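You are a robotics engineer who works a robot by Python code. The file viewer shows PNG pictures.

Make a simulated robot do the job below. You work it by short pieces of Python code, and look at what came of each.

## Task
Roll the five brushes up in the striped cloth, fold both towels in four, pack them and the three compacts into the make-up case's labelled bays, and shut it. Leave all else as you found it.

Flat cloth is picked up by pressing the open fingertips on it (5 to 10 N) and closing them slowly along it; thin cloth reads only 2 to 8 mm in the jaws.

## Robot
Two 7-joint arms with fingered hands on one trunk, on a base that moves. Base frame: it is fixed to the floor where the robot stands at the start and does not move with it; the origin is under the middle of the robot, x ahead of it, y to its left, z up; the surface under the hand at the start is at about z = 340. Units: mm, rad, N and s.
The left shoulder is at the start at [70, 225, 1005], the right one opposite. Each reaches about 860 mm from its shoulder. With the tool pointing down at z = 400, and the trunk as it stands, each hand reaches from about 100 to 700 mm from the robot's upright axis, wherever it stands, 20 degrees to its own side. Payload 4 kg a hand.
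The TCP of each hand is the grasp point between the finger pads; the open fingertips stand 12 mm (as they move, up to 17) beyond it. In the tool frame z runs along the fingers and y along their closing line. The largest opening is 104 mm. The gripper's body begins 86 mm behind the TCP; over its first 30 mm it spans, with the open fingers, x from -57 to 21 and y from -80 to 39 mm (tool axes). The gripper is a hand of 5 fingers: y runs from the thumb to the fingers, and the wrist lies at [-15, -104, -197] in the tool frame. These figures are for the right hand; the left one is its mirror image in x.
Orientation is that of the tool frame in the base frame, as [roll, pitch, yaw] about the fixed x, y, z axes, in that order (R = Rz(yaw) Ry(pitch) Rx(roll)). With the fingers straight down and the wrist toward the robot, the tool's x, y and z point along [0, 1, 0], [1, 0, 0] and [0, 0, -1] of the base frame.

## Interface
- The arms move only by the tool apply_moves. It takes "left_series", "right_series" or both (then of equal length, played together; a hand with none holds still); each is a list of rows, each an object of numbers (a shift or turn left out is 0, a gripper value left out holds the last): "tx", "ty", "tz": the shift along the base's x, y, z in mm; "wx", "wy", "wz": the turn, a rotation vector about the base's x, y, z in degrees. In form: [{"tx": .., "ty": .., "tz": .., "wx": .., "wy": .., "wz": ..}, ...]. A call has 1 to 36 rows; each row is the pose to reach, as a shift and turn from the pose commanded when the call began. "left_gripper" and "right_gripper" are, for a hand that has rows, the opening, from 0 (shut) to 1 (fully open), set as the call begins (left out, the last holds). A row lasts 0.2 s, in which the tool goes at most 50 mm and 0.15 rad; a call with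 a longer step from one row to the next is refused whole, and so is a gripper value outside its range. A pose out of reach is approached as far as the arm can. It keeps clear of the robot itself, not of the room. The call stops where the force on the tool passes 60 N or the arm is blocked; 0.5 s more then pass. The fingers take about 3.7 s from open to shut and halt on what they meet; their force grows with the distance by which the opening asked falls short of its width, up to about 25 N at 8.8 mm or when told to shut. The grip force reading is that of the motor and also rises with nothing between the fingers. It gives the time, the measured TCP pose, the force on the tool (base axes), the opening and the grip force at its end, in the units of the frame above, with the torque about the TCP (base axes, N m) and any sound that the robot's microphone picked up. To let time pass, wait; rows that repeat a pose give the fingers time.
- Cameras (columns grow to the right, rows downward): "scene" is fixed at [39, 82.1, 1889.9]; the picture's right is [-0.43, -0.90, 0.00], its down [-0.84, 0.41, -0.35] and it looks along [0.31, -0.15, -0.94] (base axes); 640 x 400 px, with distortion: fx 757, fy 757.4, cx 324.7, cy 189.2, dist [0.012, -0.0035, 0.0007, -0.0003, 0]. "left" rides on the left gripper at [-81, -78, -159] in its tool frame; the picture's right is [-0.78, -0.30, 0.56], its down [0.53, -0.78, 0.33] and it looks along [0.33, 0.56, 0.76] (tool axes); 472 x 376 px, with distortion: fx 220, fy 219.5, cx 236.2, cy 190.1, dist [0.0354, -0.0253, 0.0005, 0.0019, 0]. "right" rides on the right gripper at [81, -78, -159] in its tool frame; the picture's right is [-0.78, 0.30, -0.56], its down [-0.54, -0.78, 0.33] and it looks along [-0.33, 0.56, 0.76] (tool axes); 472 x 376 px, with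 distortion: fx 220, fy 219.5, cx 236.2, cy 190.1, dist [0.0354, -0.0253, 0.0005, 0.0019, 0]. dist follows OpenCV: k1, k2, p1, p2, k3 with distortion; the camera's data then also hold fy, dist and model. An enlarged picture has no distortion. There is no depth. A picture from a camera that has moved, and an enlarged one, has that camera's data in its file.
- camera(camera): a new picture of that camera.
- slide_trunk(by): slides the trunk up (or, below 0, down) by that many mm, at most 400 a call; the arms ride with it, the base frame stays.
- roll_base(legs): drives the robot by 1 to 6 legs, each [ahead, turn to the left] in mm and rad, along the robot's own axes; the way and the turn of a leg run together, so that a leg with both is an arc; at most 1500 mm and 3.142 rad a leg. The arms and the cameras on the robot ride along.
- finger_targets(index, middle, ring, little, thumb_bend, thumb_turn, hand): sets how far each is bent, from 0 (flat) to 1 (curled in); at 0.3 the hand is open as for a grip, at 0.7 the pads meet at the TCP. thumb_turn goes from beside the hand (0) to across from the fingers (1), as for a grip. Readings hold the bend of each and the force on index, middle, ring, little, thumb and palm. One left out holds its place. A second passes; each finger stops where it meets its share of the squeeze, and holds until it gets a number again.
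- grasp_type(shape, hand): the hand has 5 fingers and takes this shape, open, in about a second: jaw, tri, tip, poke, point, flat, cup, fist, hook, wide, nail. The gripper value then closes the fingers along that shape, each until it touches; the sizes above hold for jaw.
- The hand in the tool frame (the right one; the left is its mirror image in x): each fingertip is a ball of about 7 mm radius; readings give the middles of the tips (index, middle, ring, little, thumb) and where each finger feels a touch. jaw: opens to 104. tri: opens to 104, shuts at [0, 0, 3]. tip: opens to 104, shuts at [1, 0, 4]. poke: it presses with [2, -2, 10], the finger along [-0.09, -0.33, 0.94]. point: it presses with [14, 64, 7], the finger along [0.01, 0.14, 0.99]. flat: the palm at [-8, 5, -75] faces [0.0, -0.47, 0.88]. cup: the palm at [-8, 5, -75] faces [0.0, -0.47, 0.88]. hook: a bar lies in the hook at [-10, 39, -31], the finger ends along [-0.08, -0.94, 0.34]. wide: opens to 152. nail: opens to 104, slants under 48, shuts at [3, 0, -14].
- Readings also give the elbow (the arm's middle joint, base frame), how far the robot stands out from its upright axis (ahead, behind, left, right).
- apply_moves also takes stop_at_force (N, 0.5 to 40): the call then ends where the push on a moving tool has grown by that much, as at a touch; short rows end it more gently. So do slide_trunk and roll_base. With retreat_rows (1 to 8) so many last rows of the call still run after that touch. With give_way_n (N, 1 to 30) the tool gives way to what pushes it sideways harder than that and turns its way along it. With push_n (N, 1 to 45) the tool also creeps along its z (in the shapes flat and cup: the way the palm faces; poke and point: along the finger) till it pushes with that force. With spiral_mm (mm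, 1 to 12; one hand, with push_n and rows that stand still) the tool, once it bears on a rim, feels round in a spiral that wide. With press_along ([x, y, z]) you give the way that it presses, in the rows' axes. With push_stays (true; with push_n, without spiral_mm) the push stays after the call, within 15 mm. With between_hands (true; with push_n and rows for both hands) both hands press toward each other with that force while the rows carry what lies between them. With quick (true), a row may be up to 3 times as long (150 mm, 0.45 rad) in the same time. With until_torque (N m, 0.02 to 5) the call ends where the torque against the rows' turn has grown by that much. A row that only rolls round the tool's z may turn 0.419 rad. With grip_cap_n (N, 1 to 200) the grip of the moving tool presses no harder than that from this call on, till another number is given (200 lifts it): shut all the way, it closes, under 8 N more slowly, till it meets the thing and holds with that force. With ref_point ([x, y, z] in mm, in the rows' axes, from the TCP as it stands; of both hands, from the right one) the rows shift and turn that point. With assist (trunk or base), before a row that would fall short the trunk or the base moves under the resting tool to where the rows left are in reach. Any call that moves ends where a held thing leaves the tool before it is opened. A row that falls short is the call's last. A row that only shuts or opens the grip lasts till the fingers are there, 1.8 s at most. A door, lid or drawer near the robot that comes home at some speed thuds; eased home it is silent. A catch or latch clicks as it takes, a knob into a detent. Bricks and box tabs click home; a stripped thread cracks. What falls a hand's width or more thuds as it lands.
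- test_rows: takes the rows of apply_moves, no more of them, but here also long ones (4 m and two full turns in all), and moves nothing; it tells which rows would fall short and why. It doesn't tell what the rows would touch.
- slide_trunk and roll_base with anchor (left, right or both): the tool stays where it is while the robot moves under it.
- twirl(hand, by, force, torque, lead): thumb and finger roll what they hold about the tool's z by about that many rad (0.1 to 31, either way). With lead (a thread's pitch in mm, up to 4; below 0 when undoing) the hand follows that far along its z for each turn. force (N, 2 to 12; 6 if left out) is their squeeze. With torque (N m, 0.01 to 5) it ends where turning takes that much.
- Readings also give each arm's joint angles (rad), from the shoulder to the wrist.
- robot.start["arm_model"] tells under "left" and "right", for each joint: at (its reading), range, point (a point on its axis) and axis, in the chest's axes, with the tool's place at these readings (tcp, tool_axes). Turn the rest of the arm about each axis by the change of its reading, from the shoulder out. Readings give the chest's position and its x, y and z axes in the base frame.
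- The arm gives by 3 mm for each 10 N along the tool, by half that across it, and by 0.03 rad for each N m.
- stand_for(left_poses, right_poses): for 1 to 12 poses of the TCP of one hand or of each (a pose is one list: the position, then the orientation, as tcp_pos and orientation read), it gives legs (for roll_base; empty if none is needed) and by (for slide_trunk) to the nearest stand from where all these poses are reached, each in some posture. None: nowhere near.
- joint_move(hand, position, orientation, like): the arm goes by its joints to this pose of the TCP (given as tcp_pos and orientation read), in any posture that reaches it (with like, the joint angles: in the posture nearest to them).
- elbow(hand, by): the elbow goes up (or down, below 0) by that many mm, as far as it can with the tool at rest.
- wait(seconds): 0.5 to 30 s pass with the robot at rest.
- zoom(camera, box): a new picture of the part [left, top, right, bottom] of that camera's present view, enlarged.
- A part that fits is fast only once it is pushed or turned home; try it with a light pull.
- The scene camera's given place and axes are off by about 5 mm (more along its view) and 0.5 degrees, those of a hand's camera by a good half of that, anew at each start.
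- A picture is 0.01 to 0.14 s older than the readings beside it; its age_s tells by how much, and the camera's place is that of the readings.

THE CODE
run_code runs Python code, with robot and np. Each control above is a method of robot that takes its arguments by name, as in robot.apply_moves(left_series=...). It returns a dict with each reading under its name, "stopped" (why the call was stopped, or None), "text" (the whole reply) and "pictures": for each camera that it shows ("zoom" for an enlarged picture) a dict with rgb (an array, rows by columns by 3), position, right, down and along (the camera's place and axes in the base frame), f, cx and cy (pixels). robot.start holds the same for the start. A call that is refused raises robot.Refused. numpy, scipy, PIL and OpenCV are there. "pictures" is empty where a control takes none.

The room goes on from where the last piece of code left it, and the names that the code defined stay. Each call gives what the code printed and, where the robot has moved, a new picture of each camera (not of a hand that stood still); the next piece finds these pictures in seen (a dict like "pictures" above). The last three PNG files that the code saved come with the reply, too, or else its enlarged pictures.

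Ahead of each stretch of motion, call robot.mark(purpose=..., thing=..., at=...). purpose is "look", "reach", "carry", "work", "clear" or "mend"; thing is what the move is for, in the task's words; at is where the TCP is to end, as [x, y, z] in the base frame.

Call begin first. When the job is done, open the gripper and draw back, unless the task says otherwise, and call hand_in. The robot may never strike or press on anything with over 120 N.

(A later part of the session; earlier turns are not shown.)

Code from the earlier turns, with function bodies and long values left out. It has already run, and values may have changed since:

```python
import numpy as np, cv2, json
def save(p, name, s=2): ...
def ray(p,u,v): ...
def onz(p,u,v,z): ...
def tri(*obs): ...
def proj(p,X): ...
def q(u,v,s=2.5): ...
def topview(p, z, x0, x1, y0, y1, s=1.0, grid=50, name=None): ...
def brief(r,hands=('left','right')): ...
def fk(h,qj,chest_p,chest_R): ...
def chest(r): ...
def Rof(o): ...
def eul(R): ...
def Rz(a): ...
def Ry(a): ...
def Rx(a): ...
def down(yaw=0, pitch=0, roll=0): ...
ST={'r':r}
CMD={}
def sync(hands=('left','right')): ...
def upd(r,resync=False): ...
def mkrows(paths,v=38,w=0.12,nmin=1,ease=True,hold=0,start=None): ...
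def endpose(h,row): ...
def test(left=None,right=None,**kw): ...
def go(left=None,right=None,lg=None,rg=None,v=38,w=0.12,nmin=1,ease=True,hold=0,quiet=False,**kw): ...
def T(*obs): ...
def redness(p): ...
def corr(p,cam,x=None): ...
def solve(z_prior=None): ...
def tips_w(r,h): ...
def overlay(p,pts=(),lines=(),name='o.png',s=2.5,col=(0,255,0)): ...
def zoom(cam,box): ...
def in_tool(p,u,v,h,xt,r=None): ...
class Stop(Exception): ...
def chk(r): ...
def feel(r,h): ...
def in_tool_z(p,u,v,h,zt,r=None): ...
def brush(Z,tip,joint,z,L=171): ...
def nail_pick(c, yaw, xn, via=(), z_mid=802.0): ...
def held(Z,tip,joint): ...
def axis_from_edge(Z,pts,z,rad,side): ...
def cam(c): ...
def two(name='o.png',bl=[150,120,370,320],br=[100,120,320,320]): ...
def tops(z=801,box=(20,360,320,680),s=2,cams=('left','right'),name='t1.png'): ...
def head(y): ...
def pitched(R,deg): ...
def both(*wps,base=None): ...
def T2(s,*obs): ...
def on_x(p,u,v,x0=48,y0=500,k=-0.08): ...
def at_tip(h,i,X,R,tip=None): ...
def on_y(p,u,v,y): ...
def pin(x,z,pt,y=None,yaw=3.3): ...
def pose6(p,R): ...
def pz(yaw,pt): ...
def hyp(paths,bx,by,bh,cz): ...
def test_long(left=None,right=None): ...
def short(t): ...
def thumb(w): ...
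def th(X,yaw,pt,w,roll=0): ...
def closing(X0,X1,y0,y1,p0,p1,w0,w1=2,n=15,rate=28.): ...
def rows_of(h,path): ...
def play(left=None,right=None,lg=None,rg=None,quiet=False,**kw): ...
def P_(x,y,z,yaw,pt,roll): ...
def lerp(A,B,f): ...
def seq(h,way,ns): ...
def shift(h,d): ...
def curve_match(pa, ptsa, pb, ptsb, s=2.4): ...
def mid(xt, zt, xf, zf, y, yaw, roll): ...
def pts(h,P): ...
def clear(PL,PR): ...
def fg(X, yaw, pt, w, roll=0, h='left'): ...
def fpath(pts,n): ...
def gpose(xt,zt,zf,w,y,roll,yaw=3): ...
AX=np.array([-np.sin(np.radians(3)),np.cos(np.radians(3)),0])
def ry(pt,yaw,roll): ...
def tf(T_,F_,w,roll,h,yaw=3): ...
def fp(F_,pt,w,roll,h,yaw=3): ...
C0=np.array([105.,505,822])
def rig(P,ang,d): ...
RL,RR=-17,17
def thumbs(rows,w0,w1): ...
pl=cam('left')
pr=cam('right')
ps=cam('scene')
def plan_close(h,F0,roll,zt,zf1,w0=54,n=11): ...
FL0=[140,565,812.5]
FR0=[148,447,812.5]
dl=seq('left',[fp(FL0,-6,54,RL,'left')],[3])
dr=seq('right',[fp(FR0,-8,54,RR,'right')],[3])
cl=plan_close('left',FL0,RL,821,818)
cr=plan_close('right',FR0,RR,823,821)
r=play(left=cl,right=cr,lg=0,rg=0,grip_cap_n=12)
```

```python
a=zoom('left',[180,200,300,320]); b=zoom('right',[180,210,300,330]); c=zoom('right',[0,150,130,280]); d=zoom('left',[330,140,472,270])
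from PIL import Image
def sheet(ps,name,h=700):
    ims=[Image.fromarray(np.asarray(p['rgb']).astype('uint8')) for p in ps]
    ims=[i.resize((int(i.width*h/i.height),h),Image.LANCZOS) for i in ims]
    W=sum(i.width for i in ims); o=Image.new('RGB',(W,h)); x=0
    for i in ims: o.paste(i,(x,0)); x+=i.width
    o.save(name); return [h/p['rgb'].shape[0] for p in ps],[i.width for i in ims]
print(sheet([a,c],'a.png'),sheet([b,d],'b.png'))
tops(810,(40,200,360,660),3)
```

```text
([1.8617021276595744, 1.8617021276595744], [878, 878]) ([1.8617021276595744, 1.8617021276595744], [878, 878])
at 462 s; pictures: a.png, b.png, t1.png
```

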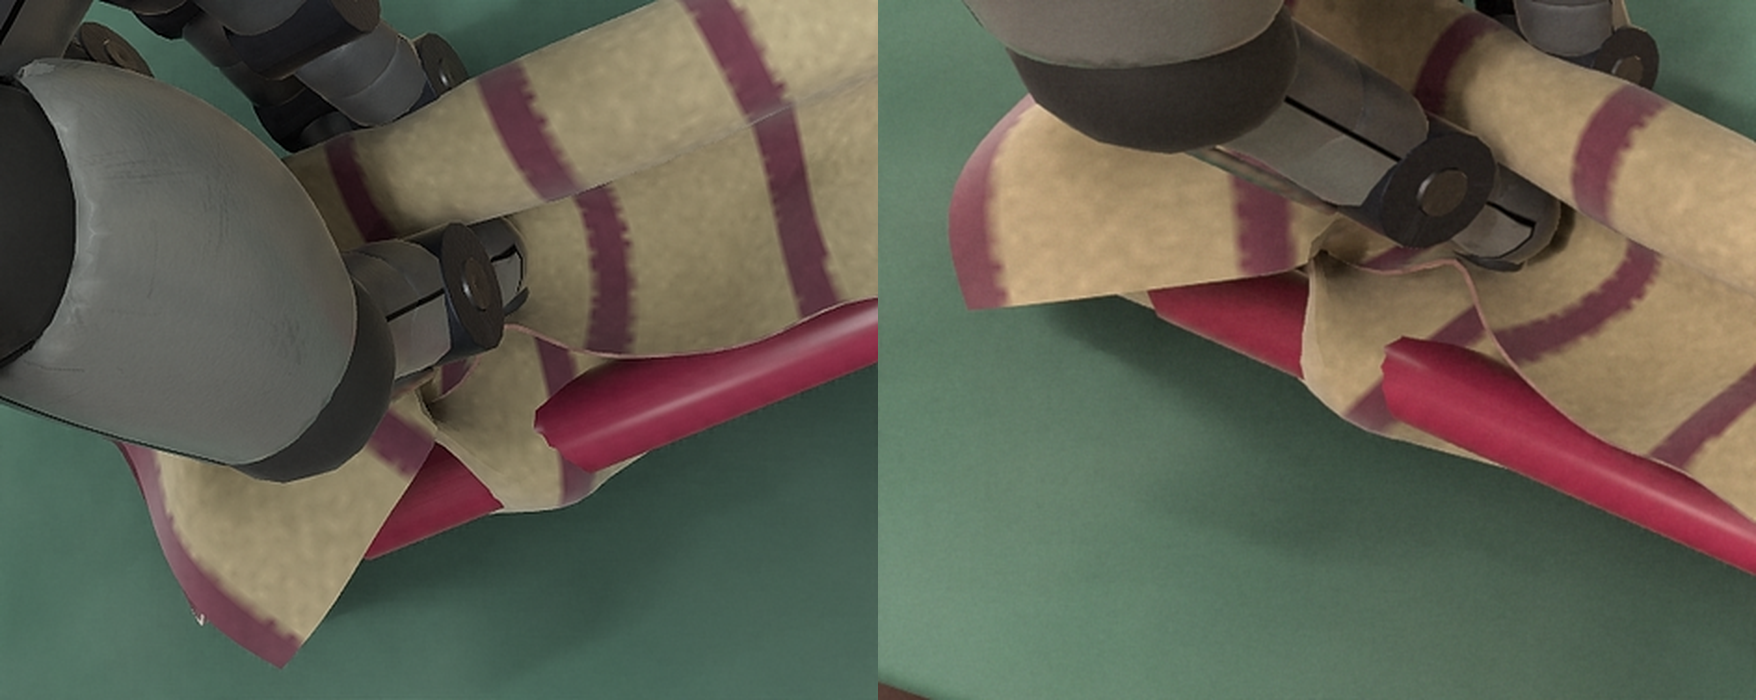

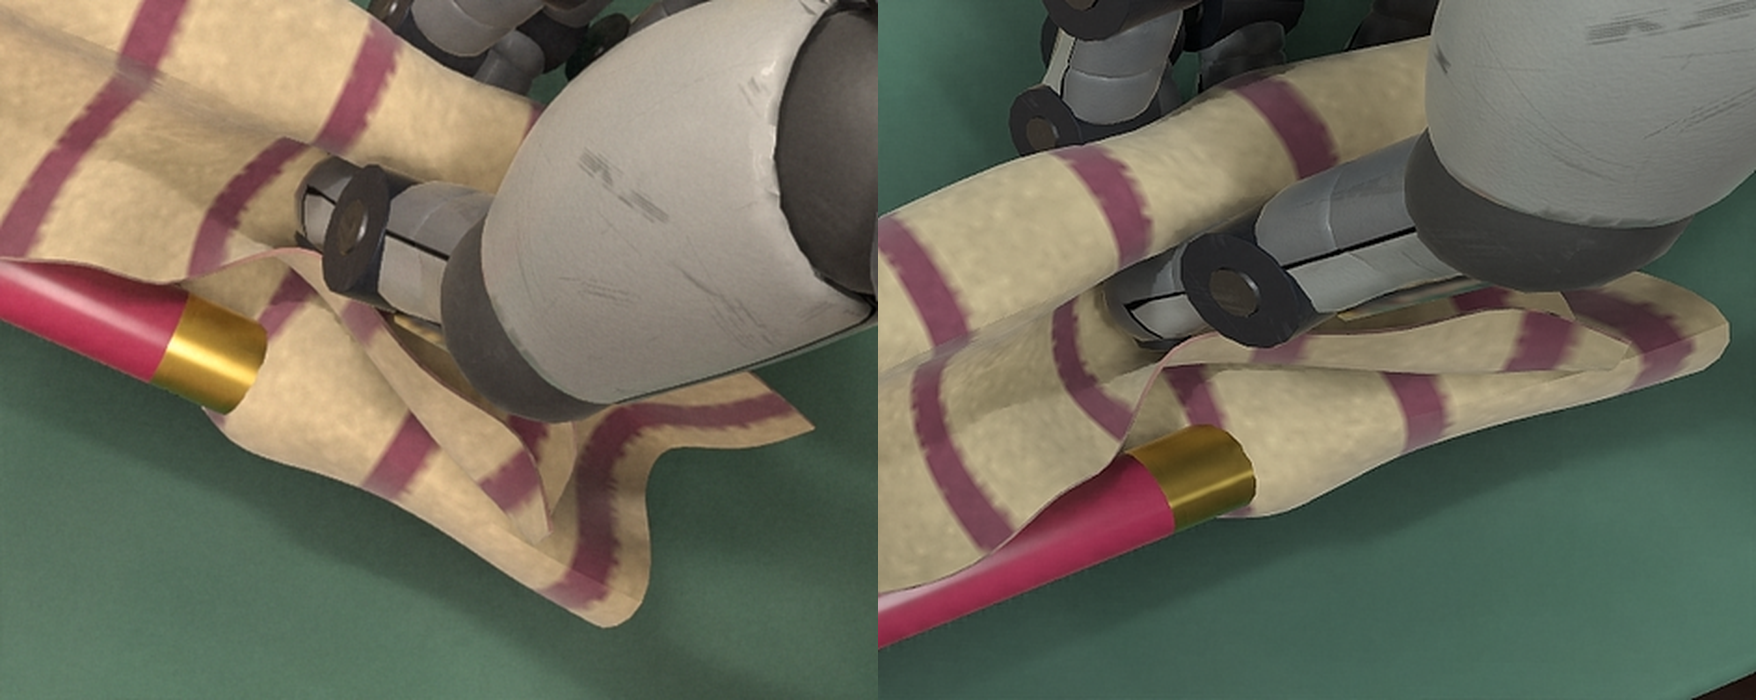

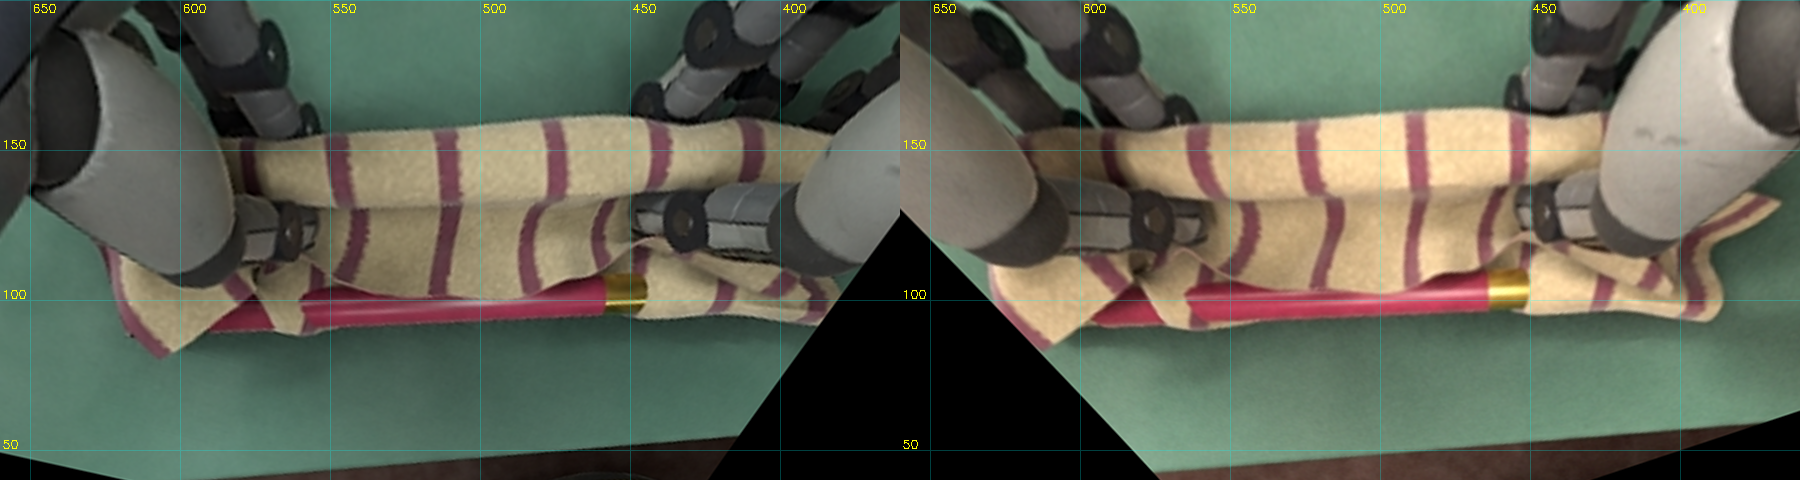

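```python
robot.mark(purpose='mend',thing='striped cloth roll',at=[150,505,865])
C0=np.array([137.,505.,824.])
L0=CMD['left'];R0=CMD['right']
ls=[rig(L0,20*f,[14*f,0,42*f]) for f in (0.08,0.2,0.35,0.5,0.65,0.8,0.92,1)]
rs=[rig(R0,20*f,[14*f,0,42*f]) for f in (0.08,0.2,0.35,0.5,0.65,0.8,0.92,1)]
print(test_long(ls,rs), clear(ls[-1],rs[-1]))
r=play(left=ls,right=rs)
feel(r,'left');feel(r,'right')
two(bl=[150,130,400,340],br=[70,130,320,340])
```

```text
every row is in reach [(55, 'cam', 'cam'), (148, 'cam', 'mid'), (149, 'mid', 'cam')]
t 464.8 stopped: None | base [-340.9, 217.2, 0.292] chest [-343.0, 217.2, 1229.0]
  left pos [147.9, 563.3, 864.8] ori [2.887, 0.286, 1.552] F [1.7, -3.3, -0.3] w 2.4 gf 12.0 elbow [-283.0, 743.0, 1081.0]
  right pos [154.4, 448.2, 867.6] ori [2.814, -0.282, 1.717] F [-0.2, -0.5, -1.2] w 6.4 gf 12.5 elbow [87.0, 83.0, 1102.0]
  forces [10.4, 0.6, 0.0, 0.1, 2.1, 0.0] touch [[-7.3, 2.5, -11.8], [15.1, 2.2, 9.4], None, None, [-1.3, -10.8, -11.9]] w 2.4 gf 12.0
  forces [3.5, 0.0, 0.0, 0.0, 0.7, 0.1] touch [[7.9, 4.2, -12.6], None, None, None, [2.3, -10.4, -9.4]] w 6.4 gf 12.5
at 465 s; pictures: scene, right, left, o.png
```

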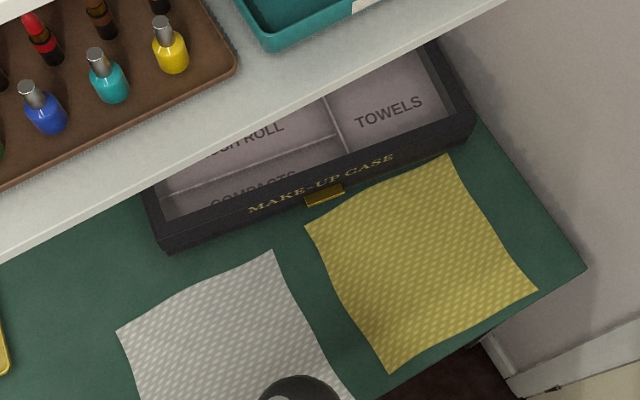

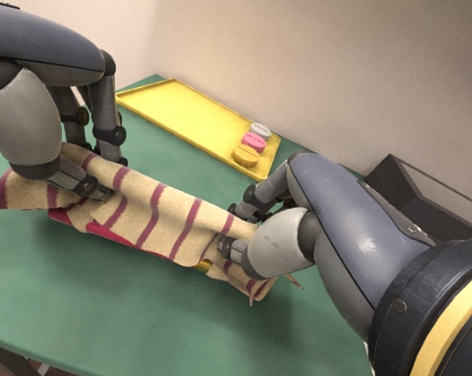

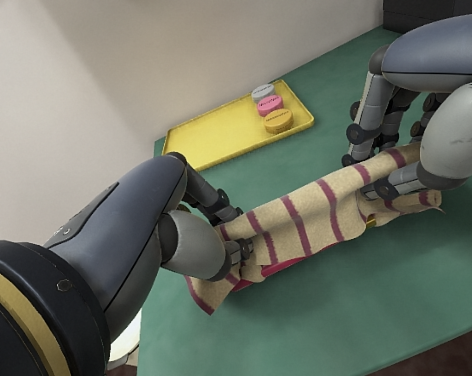

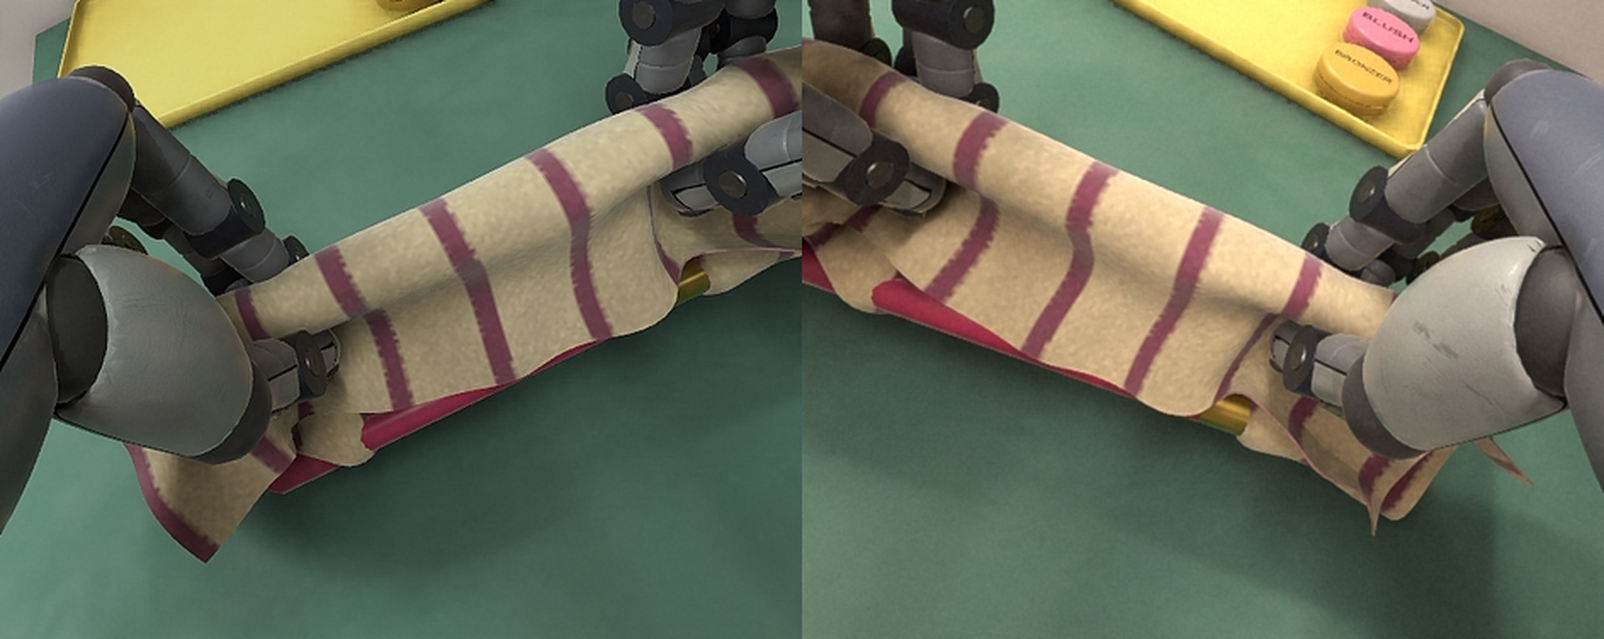

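```python
a=zoom('left',[180,210,300,330]); b=zoom('right',[190,210,310,330]); c=zoom('right',[0,150,130,280]); d=zoom('left',[330,140,460,270])
print(sheet([a,c],'a.png'),sheet([b,d],'b.png'))
print(a['rgb'].shape)
```

```text
([1.8617021276595744, 1.8617021276595744], [878, 878]) ([1.8617021276595744, 1.8617021276595744], [878, 878])
(376, 472, 3)
at 468 s; pictures: a.png, b.png
```

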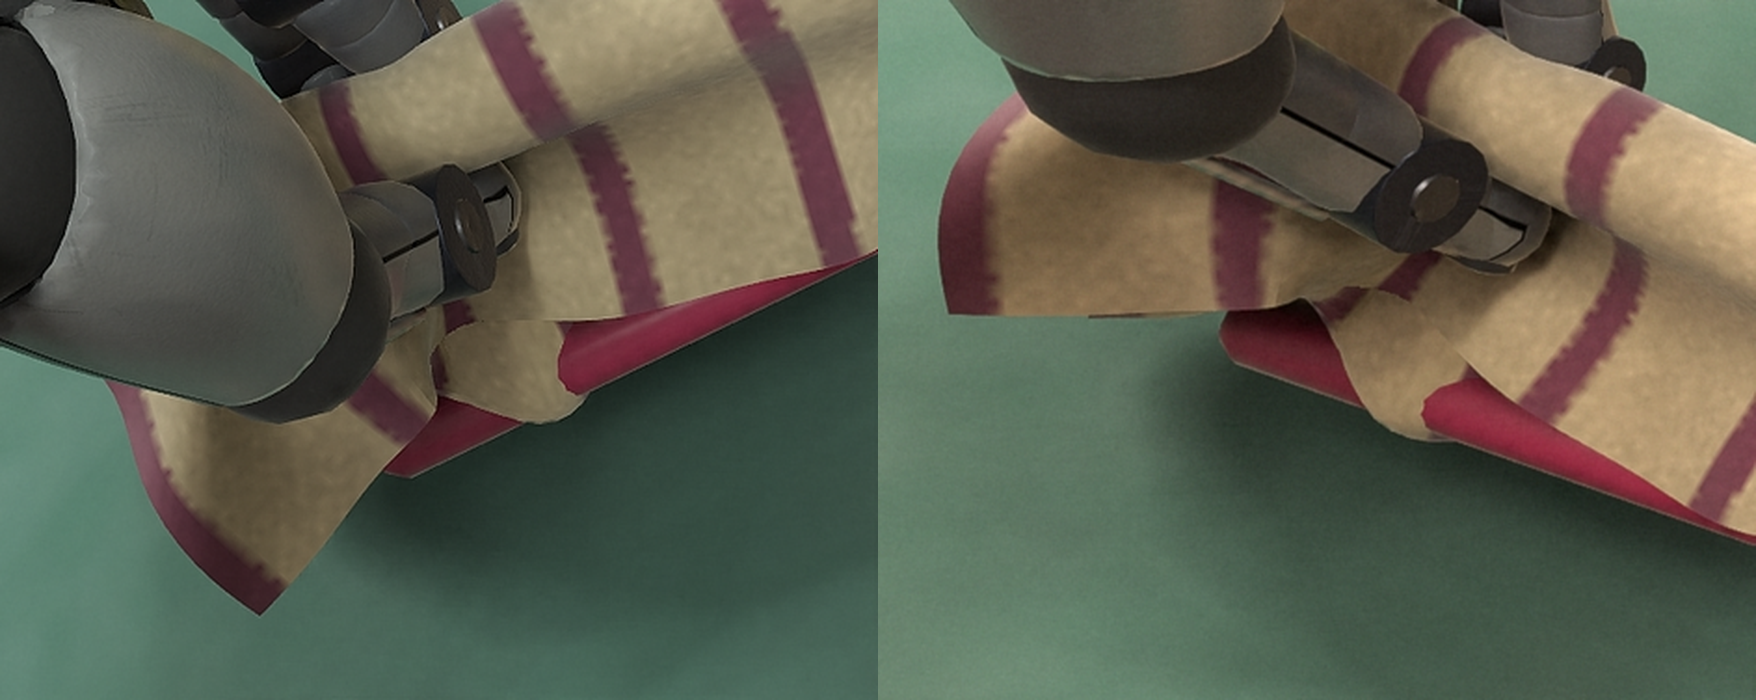

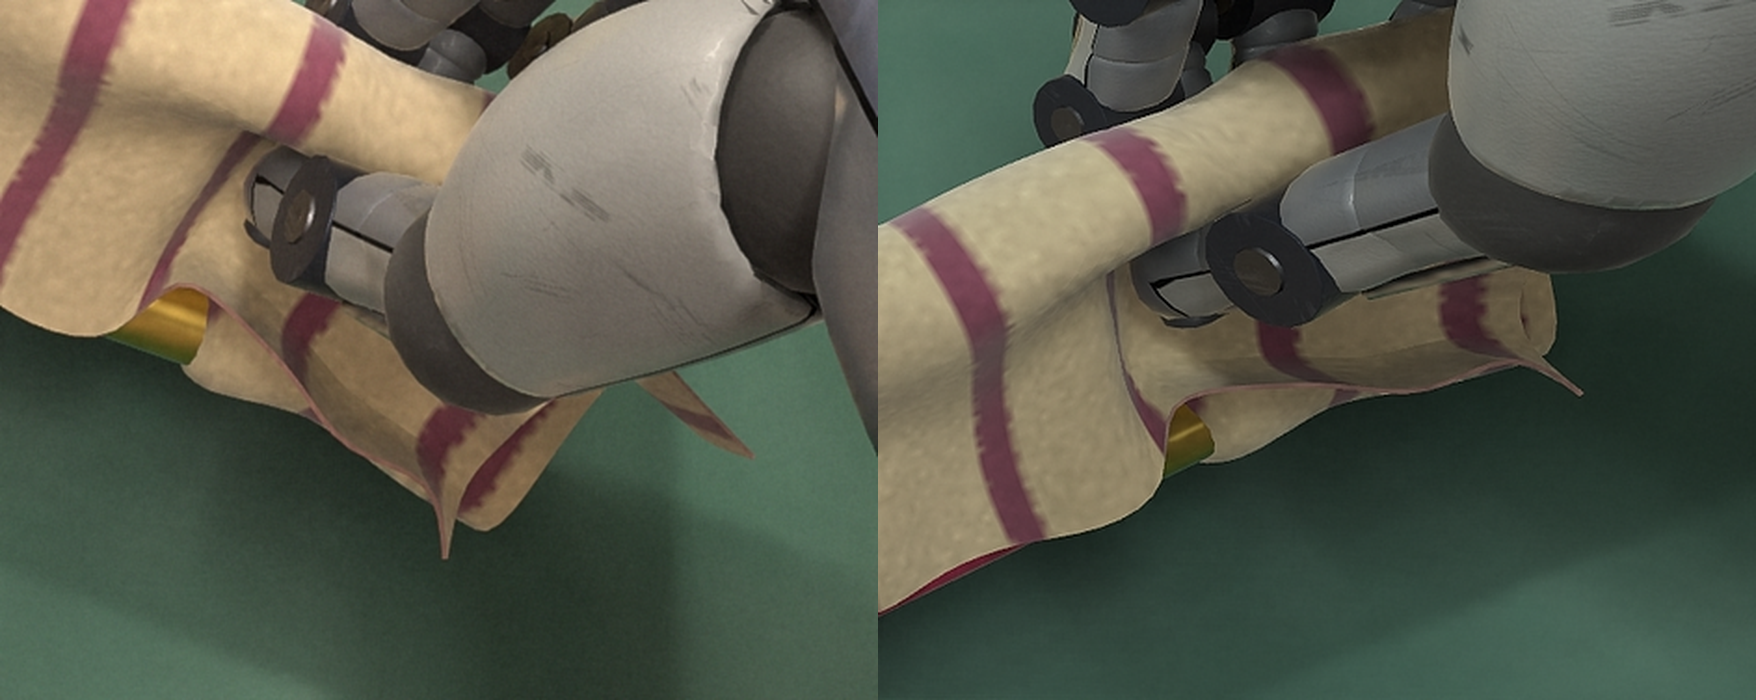

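```python
s=1.8617
print('handle end',T2(s,(a,403,468),(c,1228-878,345)))
print('hook edge',T2(s,(a,562,360),(c,1424-878,408)))
print('ferrule/cloth',T2(s,(b,200,335),(d,1212-878,440)))
print('L corner',T2(s,(a,260,613),(c,948-878,313)))
print('R corner',T2(s,(b,446,558),(d,1582-878,394)))
print(tips_w(ST['r'],'left')); print(tips_w(ST['r'],'right'))
```

```text
handle end (array([115.1, 584.6, 833.1]), [0.4, 0.4])
hook edge (array([120.7, 556.9, 833.6]), [1.2, 1.2])
ferrule/cloth (array([127.7, 453.2, 840.4]), [1.1, 1.1])
L corner (array([ 97.8, 604.8, 843.8]), [0.3, 0.3])
R corner (array([113.9, 410.4, 841.3]), [0.1, 0.1])
[[151.9 558.  863.3]
 [153.  573.8 861. ]
 [148.8 590.4 856.7]
 [148.  607.8 864.8]
 [137.2 561.9 859.9]]
[[158.6 455.9 866.1]
 [164.8 438.2 865.8]
 [167.4 422.  863.1]
 [160.9 404.2 867.5]
 [142.4 450.2 862.5]]
at 468 s; pictures: none, as the robot has not moved
```

```python
def spheres(h,P,w=0,shape='jaw'):
    s=1 if h=='right' else -1; S=[]
    def cap(a,b,r0,r1,n):
        for f in np.linspace(0,1,n): S.append(list(np.array(a,float)*(1-f)+np.array(b,float)*f)+[r0*(1-f)+r1*f])
    g=w/2+7.3
    if shape=='jaw':
        for x,z in ((6,4),(-11,4),(-27.5,0),(-42.5,-12)):
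            cap((x,g,z),(x,g*0.7+24,-35),7.5,10,4); cap((x,g*0.7+24,-35),(x,25,-80),10,13,3)
        cap((0,-g,2.5),(0,-g-8,-22),7.5,11,3); cap((0,-g-8,-22),(0,-g*0.5-35,-62),12,24,3)
    elif shape=='poke':
        cap((2.6,0.3,3.4),(6,22,-40),7.5,10,5); cap((6,22,-40),(6,25,-80),10,13,3)
        for x in (-11,-27.5,-42.5): cap((x,22,-28),(x,25,-80),13,13,3); cap((x,22,-28),(x,-15,-30),13,10,3)
        cap((0,-25,-28),(0,-33,-62),12,22,3)
    for x in (-35,0): cap((x,15,-100),(x,-55,-105),24,25,3)
    cap((-15,-45,-125),(-15,-104,-197),42,50,3)
    cap((81,-78,-159),(30,-90,-180),24,20,3)
    S=np.array(S); S[:,0]*=s
    return np.c_[P[0]+S[:,:3]@P[1].T,S[:,3]]
def gap(A,B):
    D=np.linalg.norm(A[:,None,:3]-B[None,:,:3],axis=2)-A[:,None,3]-B[None,:,3]; return D.min()
print('now',gap(spheres('left',CMD['left'],3),spheres('right',CMD['right'],6)))
PLd=fp([257,510,820],-25,4,RL,'left'); print(PLd[0])
SL=spheres('left',PLd,4)
tube=np.array([[x,y,z,r_] for y in np.arange(340,550,10) for x,z,r_ in ((234,812,12),(256,830,14))],float)
res=[]
X=np.array([215,482,819.])
for shape in ('jaw','poke'):
  for yaw in range(-20,100,10):
    for pt in range(0,70,10):
      for ro in range(-30,50,10):
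        R=down(yaw,pt,ro)
        for w in ((30,60,90) if shape=='jaw' else (0,)):
          tip=np.array([0,-w/2-7.3,2.5]) if shape=='jaw' else np.array([2.6,.3,3.4])
          P=(X-R@tip,R); S=spheres('right',P,w,shape)
          far=np.linalg.norm(S[:,:3]-X,axis=1)>5
          g1=gap(S,SL); g2=gap(S[far],tube); g3=(S[far,2]-S[far,3]).min()-800
          res.append((min(g1,g2+8,g3),g1,g2,g3,shape,yaw,pt,ro,w))
for sh in ('jaw','poke'):
    for x in sorted([x for x in res if x[4]==sh],key=lambda x:-x[0])[:12]: print(np.round(x[:4],1),x[4:])
```

```text
now 6.929900833913045
[250.6 508.4 828.1]
[19.  22.9 11.  19.3] ('jaw', -20, 20, 20, 90)
[18.8 22.9 10.8 19.7] ('jaw', -10, 20, 10, 90)
[18.8 22.9 10.8 19.3] ('jaw', -10, 20, 20, 90)
[18.6 22.4 10.6 19.7] ('jaw', 0, 20, 10, 90)
[18.5 22.9 10.7 18.5] ('jaw', -10, 20, 30, 90)
[18.4 22.9 10.4 19.3] ('jaw', 0, 20, 20, 90)
[18.2 22.9 11.4 18.2] ('jaw', -20, 30, 10, 90)
[18.2 22.9 11.4 18.2] ('jaw', -10, 30, 10, 90)
[18.2 22.9 11.3 18.2] ('jaw', 0, 30, 10, 90)
[18.1 22.9 10.1 18.5] ('jaw', 0, 20, 30, 90)
[17.9 22.9  9.9 20.4] ('jaw', -10, 10, 20, 90)
[17.8 22.9 11.6 17.8] ('jaw', -20, 30, 20, 90)
[16.6 17.   8.6 21.8] ('poke', 40, 30, -10, 0)
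[16.4 18.3  8.4 21.8] ('poke', 30, 30, -10, 0)
[16.2 16.5  8.2 21.8] ('poke', 20, 30, -10, 0)
[15.6 19.8  7.6 21.5] ('poke', 20, 30, 0, 0)
[15.6 22.2  7.6 20.9] ('poke', -20, 30, 10, 0)
[15.6 19.   7.6 21.5] ('poke', 10, 30, 0, 0)
[15.5 15.5  8.7 21.6] ('poke', 30, 30, -20, 0)
[15.5 18.2  7.5 21.5] ('poke', 0, 30, 0, 0)
[15.5 22.2  7.5 20.9] ('poke', -10, 30, 10, 0)
[15.4 15.4  9.7 21.6] ('poke', 50, 30, -20, 0)
[15.4 15.4  9.3 21.6] ('poke', 40, 30, -20, 0)
[15.4 17.5  7.4 21.5] ('poke', -10, 30, 0, 0)
at 468 s; pictures: none, as the robot has not moved
```

```python
robot.mark(purpose='mend',thing='striped cloth roll',at=[250,450,828])
C0=np.array([149.,505.,862.]); L0=CMD['left'];R0=CMD['right']
way=[(-10,[45,-35,4]),(-22,[78,-53,-10]),(-32,[92,-55,-26]),(-38,[104,-55,-38])]
WL=[rig(L0,a_,d_) for a_,d_ in way]; WR=[rig(R0,a_,d_) for a_,d_ in way]
ls=seq('left',WL,[4,3,3,3]); rs=seq('right',WR,[4,3,3,3])
print(test_long(ls,rs), clear(ls[-1],rs[-1]), ls[-1][0],rs[-1][0])
r=play(left=ls,right=rs)
feel(r,'left');feel(r,'right')
two(bl=[150,130,400,340],br=[70,130,320,340])
```

```text
every row is in reach [(55, 'cam', 'cam'), (148, 'cam', 'mid'), (149, 'mid', 'cam')] [253.1 508.5 825.4] [261.4 393.  827.4]
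t 471.0 stopped: None | base [-340.9, 217.2, 0.292] chest [-343.3, 216.8, 1229.4]
  left pos [253.0, 508.5, 825.5] ori [-2.711, 0.273, 1.751] F [0.5, -0.5, -1.0] w 2.2 gf 11.9 elbow [-76.0, 601.0, 1096.0]
  right pos [260.7, 393.3, 827.9] ori [-2.777, -0.283, 1.517] F [-1.6, -3.0, 2.8] w 6.2 gf 11.6 elbow [100.0, 51.0, 1126.0]
  forces [6.4, 0.0, 0.1, 0.1, 1.6, 0.0] touch [[-7.3, 1.7, -12.9], None, None, None, [-1.2, -12.4, -14.4]] w 2.2 gf 11.9
  forces [3.4, 0.1, 0.0, 0.0, 0.4, 0.0] touch [[7.6, 3.5, -13.1], None, None, None, [2.8, -11.2, -10.7]] w 6.2 gf 11.6
at 471 s; pictures: scene, right, left, o.png
```

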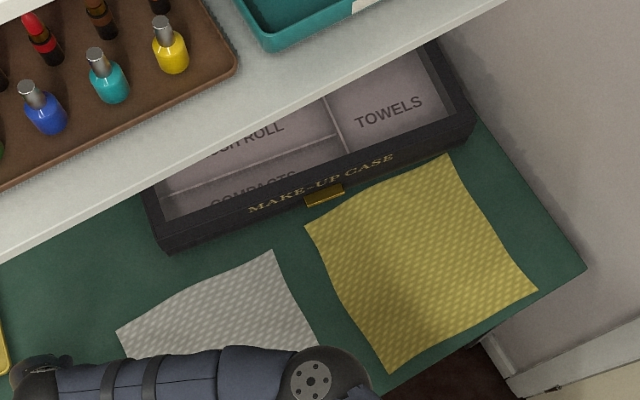

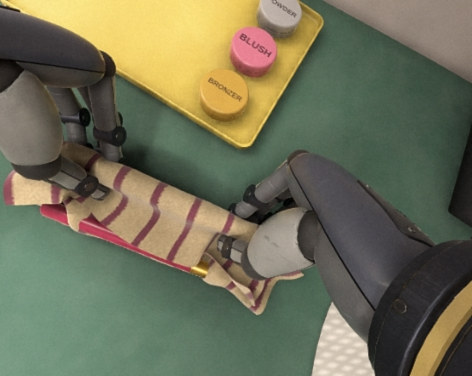

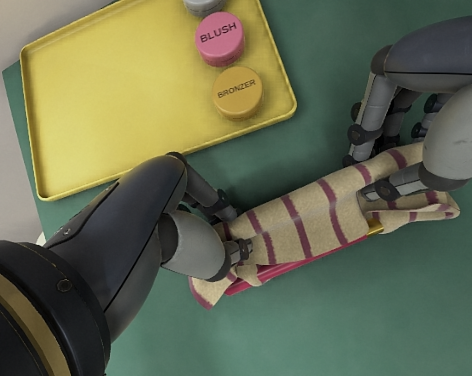

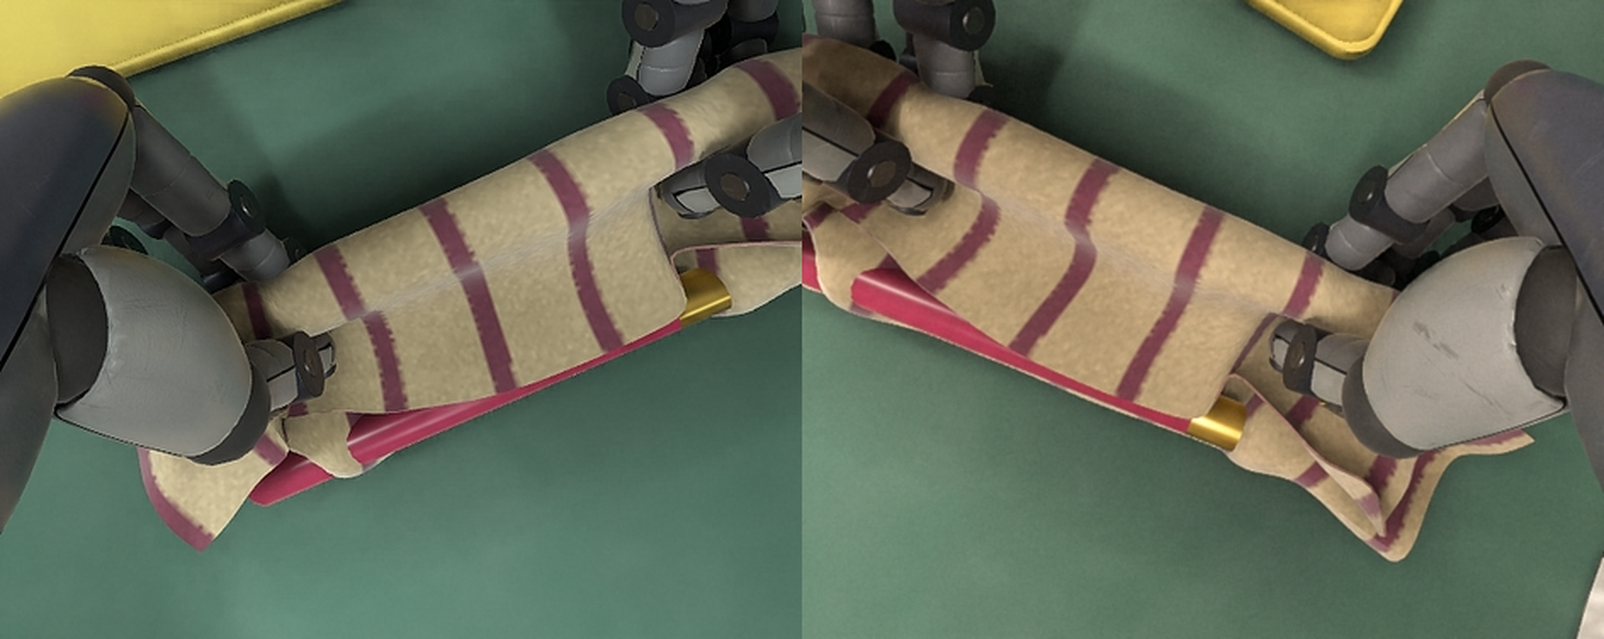

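```python
a=zoom('left',[200,210,320,330]); b=zoom('right',[170,200,310,330]); c=zoom('right',[20,160,150,290]); d=zoom('left',[330,150,470,270])
print(sheet([a,c],'a.png'),sheet([b,d],'b.png'))
tops(807,(170,310,310,590),3)
```

```text
([1.8617021276595744, 1.8617021276595744], [878, 878]) ([1.8617021276595744, 1.8617021276595744], [878, 878])
at 475 s; pictures: a.png, b.png, t1.png
```

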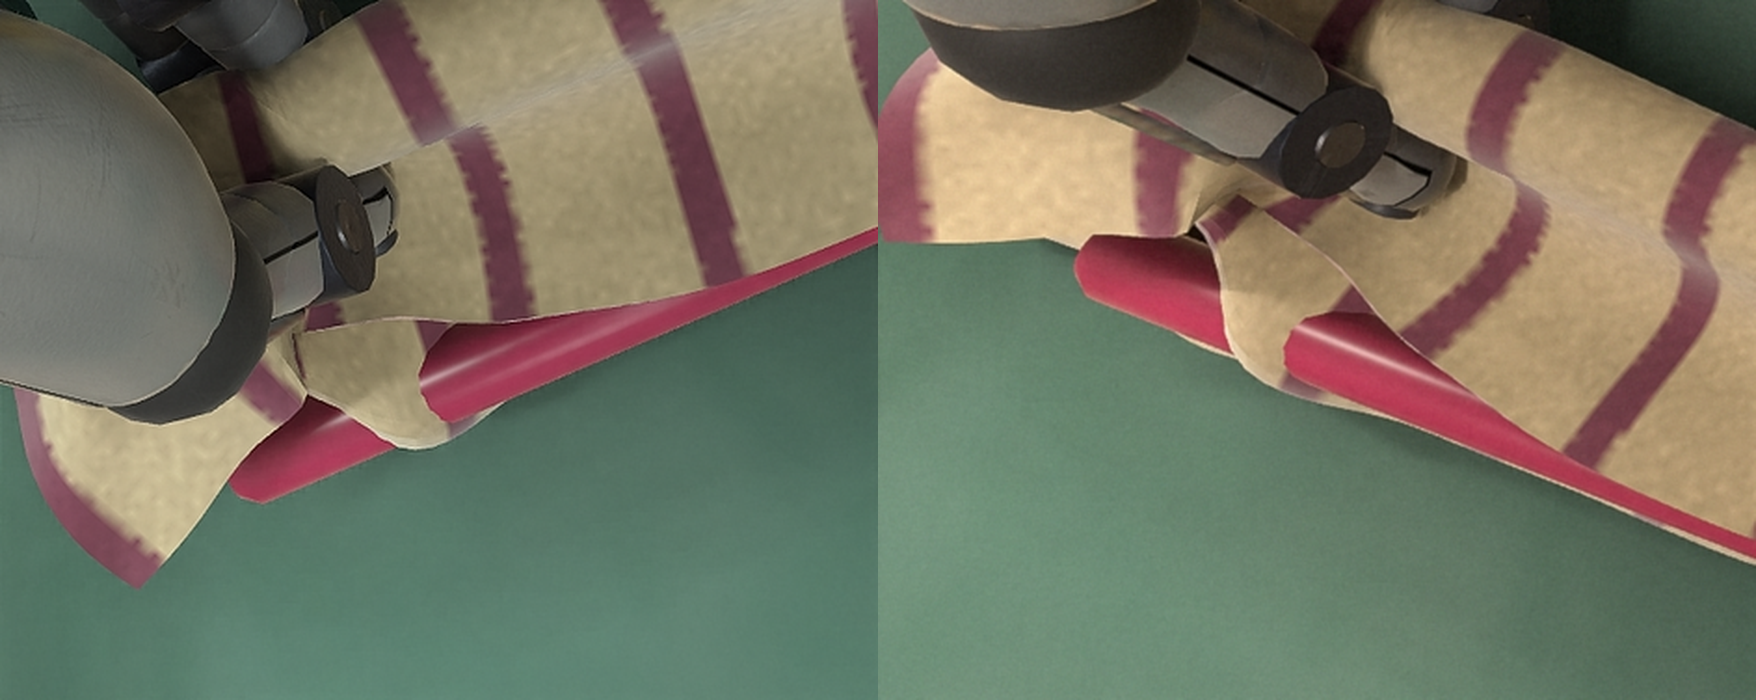

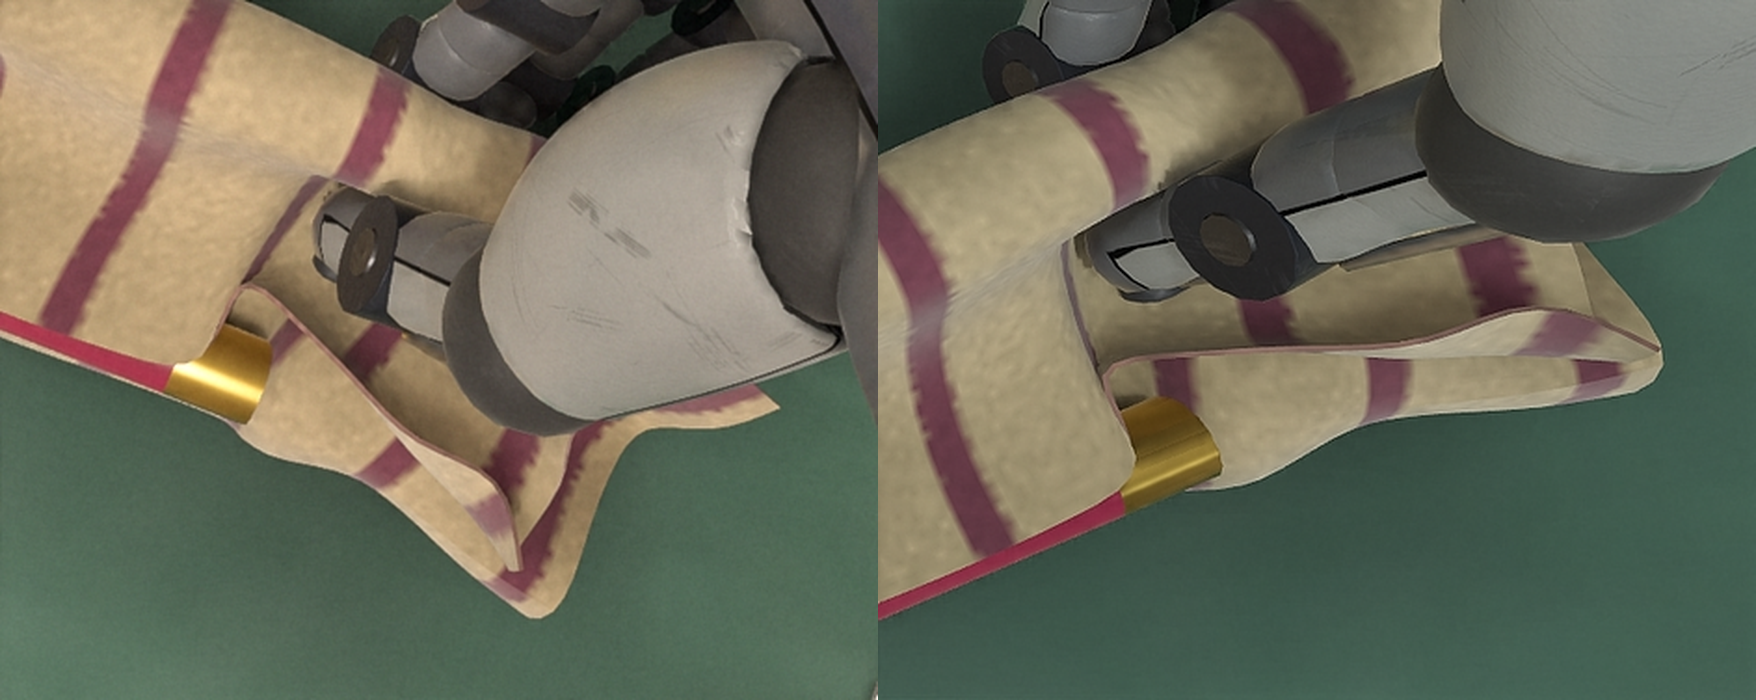

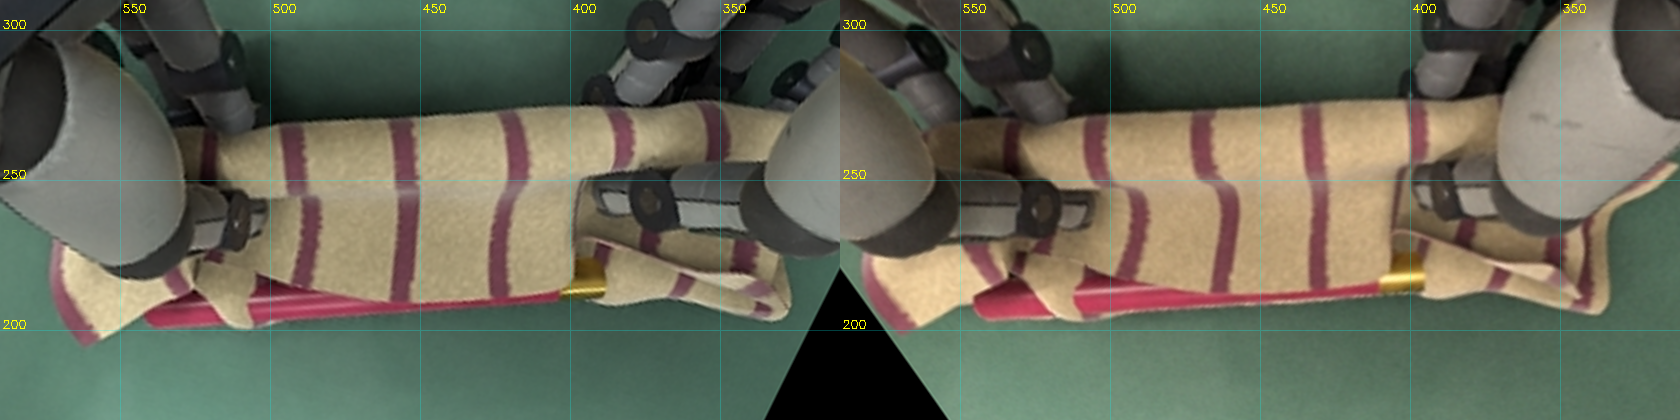

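```python
s=1.8617
print('handle end',T2(s,(a,243,487),(c,1084-878,270)))
print('hook edge',T2(s,(a,421,380),(c,1287-878,352)))
print('ferrule/pink',T2(s,(b,172,385),(d,1125-878,500)))
print('ferrule/cloth',T2(s,(b,266,385),(d,1214-878,440)))
print('tail edge',T2(s,(a,510,321),(c,1415-878,350)),T2(s,(a,728,283),(c,1582-878,461)))
print(a['position'],c['position'])
# rod centre line from the two silhouettes at the free end
for (p,u1,v1,u2,v2) in ((a,300,410,325,478),(c,1160-878,238,1135-878,318)):
    print(onz(p,*q(u1,v1,s),808).round(1),onz(p,*q(u2,v2,s),808).round(1))
print(onz(a,*q(465,325,s),808).round(1),onz(a,*q(500,398,s),808).round(1))
print(onz(c,*q(1365-878,318,s),808).round(1),onz(c,*q(1330-878,395,s),808).round(1))
SL=spheres('left',CMD['left'],3)
X=np.array([210,490,821.]);res=[]
for yaw in range(-20,50,10):
    for pt in range(10,50,5):
      for ro in range(0,45,5):
        for w in (70,85,100):
          P=th(X,yaw,pt,w,ro); S=spheres('right',P,w); far=np.linalg.norm(S[:,:3]-X,axis=1)>5
          res.append((gap(S[far],SL),yaw,pt,ro,w))
for x in sorted(res,reverse=True)[:6]+[x for x in res if x[1:4]==(0,25,20)]: print(np.round(x,1))
```

```text
handle end (array([207.8, 535.4, 821. ]), [1.1, 1.1])
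hook edge (array([211.6, 505.1, 820.1]), [1.1, 1.1])
ferrule/pink (array([216.4, 410.2, 829.1]), [0.5, 0.5])
ferrule/cloth (array([221.8, 398.6, 834.8]), [1.4, 1.4])
tail edge (array([218. , 488.9, 823.5]), [0.9, 0.9]) (array([215. , 458.4, 831. ]), [1.2, 1.2])
[ 254.3  474.9 1021.6] [ 245.1  421.6 1017.8]
[211.9 526.7 808. ] [201.  526.5 808. ]
[215.4 536.1 808. ] [203.4 532.2 808. ]
[215.9 497.1 808. ] [203.9 495.9 808. ]
[217.9 503.3 808. ] [205.4 501.3 808. ]
[ 33.8  10.   45.   40.  100. ]
[33.8 10.  45.  40.  70. ]
[33.8 10.  45.  40.  85. ]
[ 33.7   0.   45.   40.  100. ]
[33.7  0.  45.  40.  70. ]
[33.7  0.  45.  40.  85. ]
[16.5  0.  25.  20.  70. ]
[20.6  0.  25.  20.  85. ]
[ 26.1   0.   25.   20.  100. ]
at 475 s; pictures: none, as the robot has not moved
```

```python
robot.mark(purpose='mend',thing='striped cloth roll',at=[228,450,828])
C0=np.array([252.,450.,824.]); L0=CMD['left'];R0=CMD['right']
way=[(2,[-8,0,12]),(4,[-20,0,12]),(4,[-25,0,1])]
WL=[rig(L0,a_,d_) for a_,d_ in way]; WR=[rig(R0,a_,d_) for a_,d_ in way]
ls=seq('left',WL,[2,2,2]); rs=seq('right',WR,[2,2,2])
r=play(left=ls,right=rs)
a=zoom('left',[200,200,340,330]); c=zoom('right',[20,160,220,320])
print(sheet([a,c],'a.png'))
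tops(807,(150,290,310,590),3)
```

```text
t 476.9 stopped: None | base [-340.8, 217.2, 0.292] chest [-342.9, 217.0, 1228.6]
  left pos [229.0, 508.5, 826.9] ori [-2.786, 0.276, 1.726] F [1.4, -1.6, -0.9] w 2.2 gf 12.0 elbow [-111.0, 644.0, 1087.0]
  right pos [236.2, 392.9, 829.0] ori [-2.85, -0.288, 1.54] F [1.8, -0.4, 1.3] w 6.2 gf 12.0 elbow [103.0, 35.0, 1129.0]
([1.8617021276595744, 1.8617021276595744], [878, 878])
at 478 s; pictures: scene, right, left, a.png, t1.png
```

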